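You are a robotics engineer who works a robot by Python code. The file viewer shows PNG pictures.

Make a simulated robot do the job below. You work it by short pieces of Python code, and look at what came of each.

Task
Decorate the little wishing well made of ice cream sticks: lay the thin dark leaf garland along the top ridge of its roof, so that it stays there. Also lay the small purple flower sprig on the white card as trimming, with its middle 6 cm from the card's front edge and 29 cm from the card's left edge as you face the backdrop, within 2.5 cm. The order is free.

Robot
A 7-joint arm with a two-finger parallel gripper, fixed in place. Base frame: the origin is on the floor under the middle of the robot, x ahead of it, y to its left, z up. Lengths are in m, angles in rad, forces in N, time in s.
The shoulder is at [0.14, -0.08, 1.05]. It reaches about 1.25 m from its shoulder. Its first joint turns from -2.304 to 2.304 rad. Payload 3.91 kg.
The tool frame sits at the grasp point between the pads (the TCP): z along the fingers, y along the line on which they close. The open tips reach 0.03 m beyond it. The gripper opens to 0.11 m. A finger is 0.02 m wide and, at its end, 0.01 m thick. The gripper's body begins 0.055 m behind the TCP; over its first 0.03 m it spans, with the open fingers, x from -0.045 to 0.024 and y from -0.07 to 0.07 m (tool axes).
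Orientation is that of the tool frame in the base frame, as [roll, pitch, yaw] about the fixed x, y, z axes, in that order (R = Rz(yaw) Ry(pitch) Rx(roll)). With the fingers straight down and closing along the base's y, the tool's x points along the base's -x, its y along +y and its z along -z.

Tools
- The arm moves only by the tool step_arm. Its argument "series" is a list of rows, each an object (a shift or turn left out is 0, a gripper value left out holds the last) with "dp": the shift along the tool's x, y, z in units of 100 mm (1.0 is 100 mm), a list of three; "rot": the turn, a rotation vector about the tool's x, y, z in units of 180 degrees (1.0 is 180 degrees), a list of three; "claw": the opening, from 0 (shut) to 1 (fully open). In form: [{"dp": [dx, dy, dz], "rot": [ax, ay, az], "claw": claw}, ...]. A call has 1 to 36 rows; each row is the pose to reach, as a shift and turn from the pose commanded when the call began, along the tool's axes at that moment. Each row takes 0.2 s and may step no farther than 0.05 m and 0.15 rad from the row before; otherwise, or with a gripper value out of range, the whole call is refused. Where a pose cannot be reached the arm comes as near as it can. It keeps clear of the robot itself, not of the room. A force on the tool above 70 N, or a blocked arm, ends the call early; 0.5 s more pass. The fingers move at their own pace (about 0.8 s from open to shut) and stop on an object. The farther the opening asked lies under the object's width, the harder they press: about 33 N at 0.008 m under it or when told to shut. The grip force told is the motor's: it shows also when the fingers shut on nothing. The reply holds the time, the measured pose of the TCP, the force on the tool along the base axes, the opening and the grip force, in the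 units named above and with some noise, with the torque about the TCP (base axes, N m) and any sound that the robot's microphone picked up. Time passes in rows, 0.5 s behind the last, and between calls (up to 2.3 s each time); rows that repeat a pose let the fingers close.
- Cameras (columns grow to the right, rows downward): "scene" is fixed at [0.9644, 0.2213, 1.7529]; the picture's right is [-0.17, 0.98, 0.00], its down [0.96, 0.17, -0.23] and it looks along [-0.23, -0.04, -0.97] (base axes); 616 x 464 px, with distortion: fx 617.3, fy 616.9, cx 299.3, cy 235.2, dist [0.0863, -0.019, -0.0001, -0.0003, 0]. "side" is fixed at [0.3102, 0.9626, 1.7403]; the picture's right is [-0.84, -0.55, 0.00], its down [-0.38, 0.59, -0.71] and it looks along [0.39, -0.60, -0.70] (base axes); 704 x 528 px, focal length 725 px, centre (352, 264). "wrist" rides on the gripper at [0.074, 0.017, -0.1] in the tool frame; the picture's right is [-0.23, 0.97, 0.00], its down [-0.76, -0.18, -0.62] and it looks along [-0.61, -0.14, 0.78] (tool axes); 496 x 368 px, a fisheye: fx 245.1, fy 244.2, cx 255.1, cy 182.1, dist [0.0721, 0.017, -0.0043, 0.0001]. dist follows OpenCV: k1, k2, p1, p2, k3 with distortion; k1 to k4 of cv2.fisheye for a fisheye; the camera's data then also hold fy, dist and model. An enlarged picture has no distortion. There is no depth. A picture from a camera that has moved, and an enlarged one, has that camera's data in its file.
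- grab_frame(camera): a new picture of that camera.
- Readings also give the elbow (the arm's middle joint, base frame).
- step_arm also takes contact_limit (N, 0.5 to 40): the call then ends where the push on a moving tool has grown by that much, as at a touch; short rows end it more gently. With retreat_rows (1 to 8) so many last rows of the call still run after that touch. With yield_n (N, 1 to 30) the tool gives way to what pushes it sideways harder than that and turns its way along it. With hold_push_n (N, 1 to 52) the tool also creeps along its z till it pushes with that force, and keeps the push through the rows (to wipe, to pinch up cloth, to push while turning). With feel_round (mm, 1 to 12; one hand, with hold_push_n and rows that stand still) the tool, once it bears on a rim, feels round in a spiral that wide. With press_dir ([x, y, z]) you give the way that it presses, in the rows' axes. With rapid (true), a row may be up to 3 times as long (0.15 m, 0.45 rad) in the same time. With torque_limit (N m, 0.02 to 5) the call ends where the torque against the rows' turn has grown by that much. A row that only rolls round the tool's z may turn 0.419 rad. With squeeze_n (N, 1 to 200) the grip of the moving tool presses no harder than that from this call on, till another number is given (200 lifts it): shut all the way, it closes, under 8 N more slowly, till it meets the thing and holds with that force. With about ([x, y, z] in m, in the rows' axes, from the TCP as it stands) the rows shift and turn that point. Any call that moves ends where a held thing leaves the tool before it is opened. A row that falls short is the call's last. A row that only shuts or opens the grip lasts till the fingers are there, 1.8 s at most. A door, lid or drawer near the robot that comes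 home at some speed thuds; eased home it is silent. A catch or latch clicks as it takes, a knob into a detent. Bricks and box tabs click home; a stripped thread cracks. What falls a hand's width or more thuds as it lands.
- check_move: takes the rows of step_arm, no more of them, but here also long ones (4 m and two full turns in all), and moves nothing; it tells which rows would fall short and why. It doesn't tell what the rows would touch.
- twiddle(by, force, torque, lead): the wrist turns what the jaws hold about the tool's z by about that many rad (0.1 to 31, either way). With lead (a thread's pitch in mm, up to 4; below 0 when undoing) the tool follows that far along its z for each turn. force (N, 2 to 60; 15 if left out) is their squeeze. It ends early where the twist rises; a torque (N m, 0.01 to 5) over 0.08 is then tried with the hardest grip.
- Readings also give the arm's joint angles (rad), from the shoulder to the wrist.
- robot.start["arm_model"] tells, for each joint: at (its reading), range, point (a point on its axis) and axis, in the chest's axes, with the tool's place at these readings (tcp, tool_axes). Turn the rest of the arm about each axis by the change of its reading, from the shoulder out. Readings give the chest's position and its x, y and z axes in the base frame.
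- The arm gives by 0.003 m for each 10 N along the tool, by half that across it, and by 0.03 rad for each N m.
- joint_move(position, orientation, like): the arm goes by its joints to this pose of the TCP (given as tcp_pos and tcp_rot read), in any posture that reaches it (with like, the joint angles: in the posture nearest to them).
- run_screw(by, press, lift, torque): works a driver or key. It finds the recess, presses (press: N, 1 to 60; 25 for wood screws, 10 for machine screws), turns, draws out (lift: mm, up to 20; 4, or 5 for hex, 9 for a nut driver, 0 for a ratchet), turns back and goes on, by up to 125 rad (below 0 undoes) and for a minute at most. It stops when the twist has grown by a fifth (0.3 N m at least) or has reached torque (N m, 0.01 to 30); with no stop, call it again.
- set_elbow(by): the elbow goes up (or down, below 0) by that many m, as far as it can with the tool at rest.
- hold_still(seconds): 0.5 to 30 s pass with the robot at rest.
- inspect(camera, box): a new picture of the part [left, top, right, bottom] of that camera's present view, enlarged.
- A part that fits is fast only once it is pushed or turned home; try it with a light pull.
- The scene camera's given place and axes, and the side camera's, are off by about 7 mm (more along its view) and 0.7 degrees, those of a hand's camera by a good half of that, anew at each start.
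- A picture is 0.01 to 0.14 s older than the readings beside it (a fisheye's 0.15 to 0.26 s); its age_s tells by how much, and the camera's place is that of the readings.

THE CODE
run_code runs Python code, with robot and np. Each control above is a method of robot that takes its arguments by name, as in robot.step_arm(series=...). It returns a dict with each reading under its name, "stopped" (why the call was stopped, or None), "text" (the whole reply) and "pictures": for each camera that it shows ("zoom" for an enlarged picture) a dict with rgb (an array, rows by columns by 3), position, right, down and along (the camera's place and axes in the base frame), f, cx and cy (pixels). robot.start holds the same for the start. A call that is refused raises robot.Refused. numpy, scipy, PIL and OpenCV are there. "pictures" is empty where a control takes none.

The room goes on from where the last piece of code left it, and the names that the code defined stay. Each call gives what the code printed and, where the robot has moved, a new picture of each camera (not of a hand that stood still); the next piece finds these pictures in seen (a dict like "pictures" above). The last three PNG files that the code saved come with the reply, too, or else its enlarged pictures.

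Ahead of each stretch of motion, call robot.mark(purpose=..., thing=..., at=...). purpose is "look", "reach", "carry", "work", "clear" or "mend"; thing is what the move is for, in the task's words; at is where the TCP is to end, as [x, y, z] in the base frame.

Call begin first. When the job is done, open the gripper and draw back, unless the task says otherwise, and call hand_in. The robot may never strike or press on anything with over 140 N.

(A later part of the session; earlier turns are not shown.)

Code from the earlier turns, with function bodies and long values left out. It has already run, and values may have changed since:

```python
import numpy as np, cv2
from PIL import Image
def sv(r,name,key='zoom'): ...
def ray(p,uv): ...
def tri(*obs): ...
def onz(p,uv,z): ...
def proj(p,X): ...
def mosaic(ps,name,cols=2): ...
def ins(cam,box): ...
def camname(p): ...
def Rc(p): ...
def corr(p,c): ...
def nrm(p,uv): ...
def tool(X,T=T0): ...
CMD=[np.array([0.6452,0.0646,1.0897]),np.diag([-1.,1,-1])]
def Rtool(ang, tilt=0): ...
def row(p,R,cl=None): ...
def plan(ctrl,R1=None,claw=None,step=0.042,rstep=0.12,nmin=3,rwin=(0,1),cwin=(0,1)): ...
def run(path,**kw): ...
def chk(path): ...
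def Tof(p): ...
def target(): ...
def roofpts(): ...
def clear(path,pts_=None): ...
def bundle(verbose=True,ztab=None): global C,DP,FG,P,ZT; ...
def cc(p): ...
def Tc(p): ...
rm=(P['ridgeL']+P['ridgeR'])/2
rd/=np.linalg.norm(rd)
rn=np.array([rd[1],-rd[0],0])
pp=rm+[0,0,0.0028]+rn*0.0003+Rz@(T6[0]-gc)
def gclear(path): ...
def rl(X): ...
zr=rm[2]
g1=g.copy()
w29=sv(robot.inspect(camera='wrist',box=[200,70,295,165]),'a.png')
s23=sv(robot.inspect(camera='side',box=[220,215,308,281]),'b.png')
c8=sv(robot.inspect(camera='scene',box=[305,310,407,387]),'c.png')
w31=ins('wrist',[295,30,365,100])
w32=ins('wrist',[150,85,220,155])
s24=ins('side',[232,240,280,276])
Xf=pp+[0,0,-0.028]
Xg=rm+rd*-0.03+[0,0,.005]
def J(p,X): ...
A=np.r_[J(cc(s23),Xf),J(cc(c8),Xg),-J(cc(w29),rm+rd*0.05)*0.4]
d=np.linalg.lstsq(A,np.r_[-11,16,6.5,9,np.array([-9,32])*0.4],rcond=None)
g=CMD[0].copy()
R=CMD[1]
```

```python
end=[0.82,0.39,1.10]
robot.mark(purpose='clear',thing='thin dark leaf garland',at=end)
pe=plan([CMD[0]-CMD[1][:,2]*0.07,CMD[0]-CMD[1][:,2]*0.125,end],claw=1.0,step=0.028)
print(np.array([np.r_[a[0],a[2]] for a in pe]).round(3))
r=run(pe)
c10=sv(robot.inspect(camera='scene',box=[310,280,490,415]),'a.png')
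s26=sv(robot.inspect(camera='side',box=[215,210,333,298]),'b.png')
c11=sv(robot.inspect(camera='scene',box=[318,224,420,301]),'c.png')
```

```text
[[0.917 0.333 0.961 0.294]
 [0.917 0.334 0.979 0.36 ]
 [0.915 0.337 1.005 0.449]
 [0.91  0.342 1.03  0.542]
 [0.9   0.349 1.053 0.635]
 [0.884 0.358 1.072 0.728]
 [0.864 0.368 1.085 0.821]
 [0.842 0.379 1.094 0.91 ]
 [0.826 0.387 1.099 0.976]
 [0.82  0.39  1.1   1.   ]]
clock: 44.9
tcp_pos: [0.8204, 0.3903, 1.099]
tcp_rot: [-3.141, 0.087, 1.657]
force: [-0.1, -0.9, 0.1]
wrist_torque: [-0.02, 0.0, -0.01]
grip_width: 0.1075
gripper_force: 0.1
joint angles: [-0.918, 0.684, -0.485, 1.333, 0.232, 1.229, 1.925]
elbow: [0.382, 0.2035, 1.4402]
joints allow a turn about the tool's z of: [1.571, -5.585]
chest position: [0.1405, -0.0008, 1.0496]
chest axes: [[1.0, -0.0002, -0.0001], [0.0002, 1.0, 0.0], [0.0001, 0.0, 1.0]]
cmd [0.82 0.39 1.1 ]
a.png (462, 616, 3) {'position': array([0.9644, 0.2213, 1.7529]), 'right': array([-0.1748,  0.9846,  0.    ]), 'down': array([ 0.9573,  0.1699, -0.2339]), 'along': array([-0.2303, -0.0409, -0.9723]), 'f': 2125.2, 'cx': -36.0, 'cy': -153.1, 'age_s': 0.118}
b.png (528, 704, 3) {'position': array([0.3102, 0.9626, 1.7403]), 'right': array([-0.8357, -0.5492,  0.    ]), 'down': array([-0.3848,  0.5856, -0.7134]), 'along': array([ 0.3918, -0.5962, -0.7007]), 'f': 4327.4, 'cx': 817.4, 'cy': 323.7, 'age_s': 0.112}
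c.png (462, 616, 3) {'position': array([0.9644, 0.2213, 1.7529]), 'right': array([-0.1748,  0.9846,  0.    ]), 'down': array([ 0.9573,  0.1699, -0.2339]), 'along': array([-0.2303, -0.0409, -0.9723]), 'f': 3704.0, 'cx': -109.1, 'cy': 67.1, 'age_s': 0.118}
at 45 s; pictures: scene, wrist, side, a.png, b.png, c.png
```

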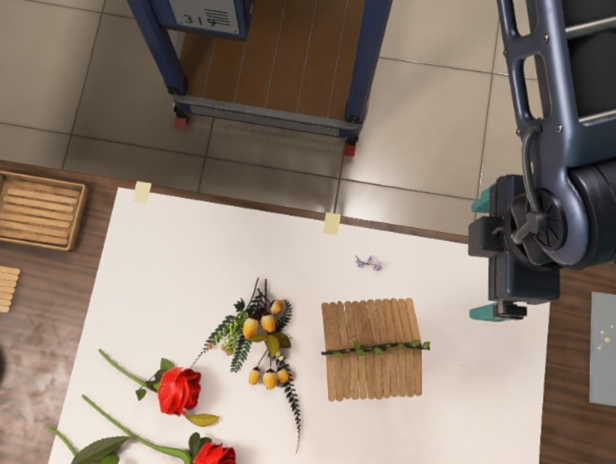

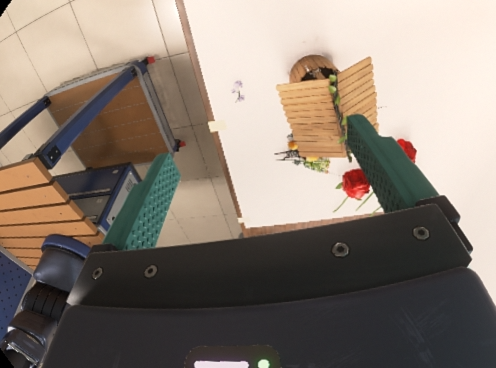

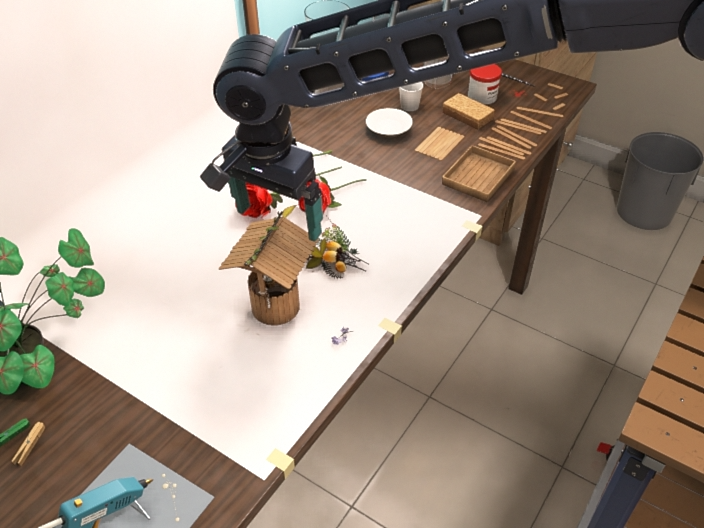

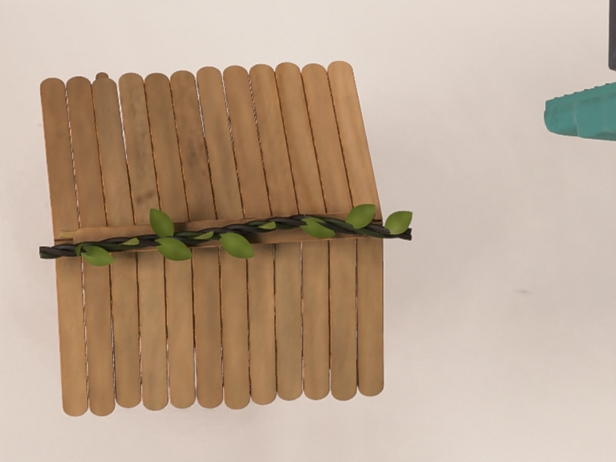

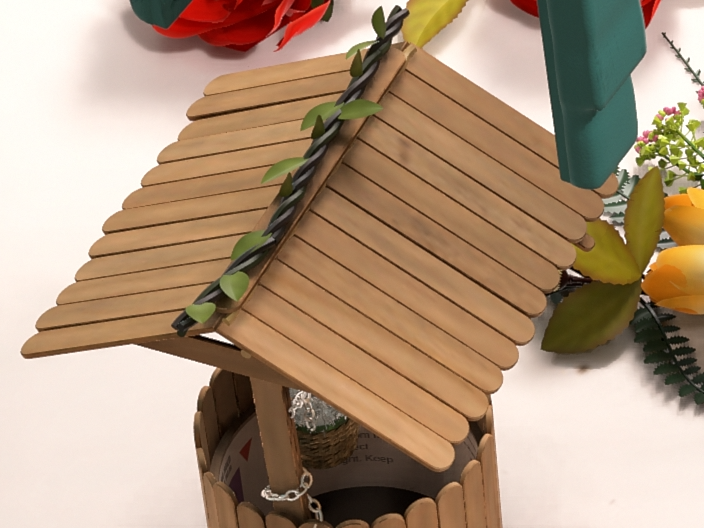

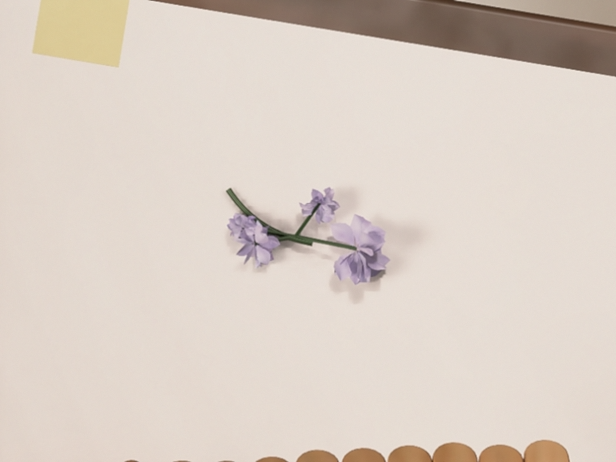

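```python
a=ins('scene',[315,305,435,395]); robot.hold_still(seconds=3); b=ins('scene',[315,305,435,395]); mosaic([a,b],'a.png')
for p in (a,b):
    m=p['rgb'].astype(int).sum(2)<150; m[:170]=0; m[300:]=0; print(np.array(np.nonzero(m)).mean(1).round(2),m.sum())
TG,ce,cn=target(); X=onz(cc(c11),(308,237),ZT+0.005)-P['cardL']; print('from left',X@ce,'from front',X@cn)
```

```text
[224.   304.55] 8363
[223.98 304.99] 8374
from left 0.28953657195192806 from front 0.05885470432136694
at 48 s; pictures: scene, wrist, side, a.png
```

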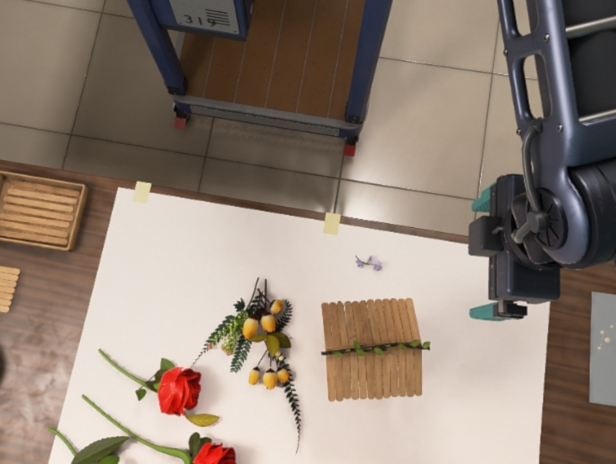

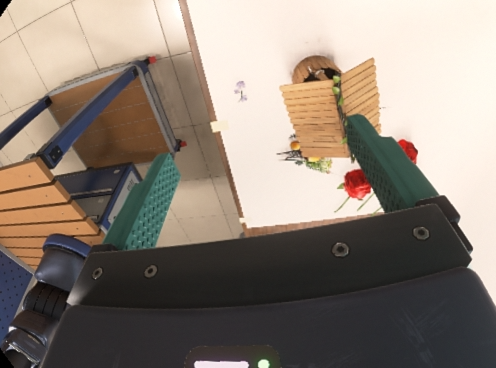

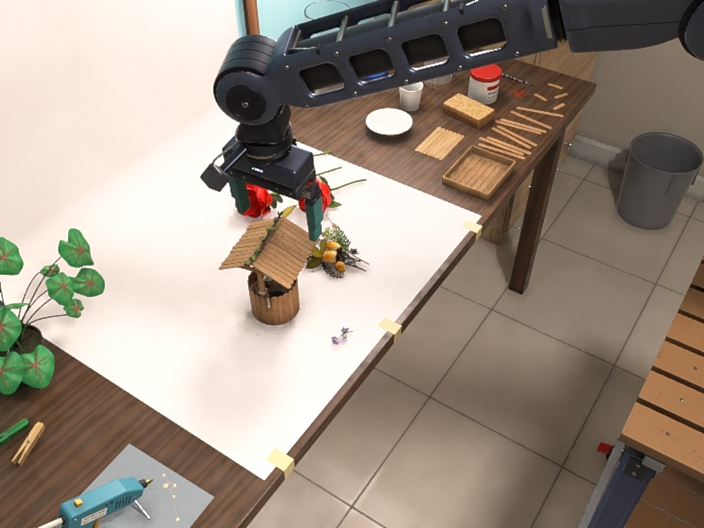

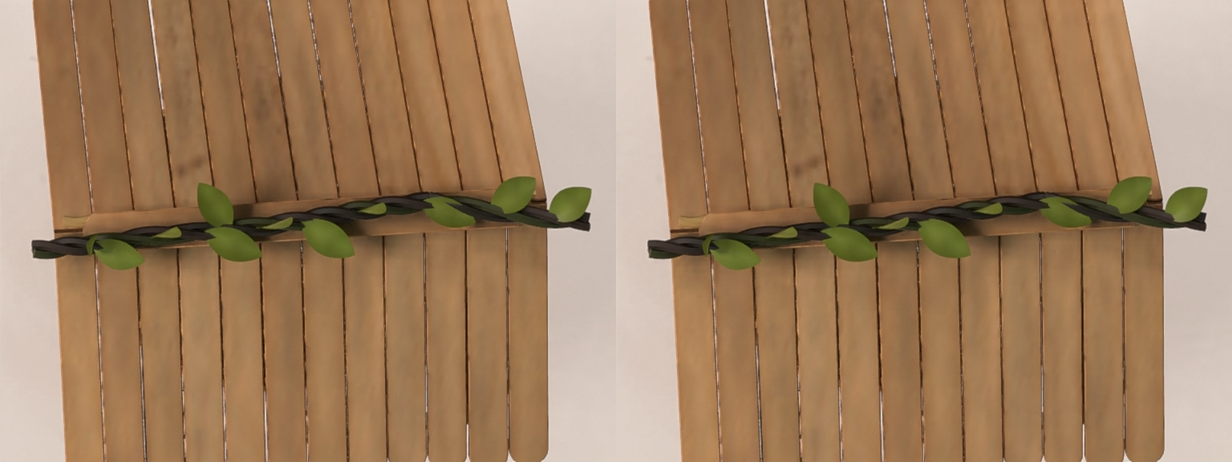

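Request:
hand_in()

```text
Handed in.
```

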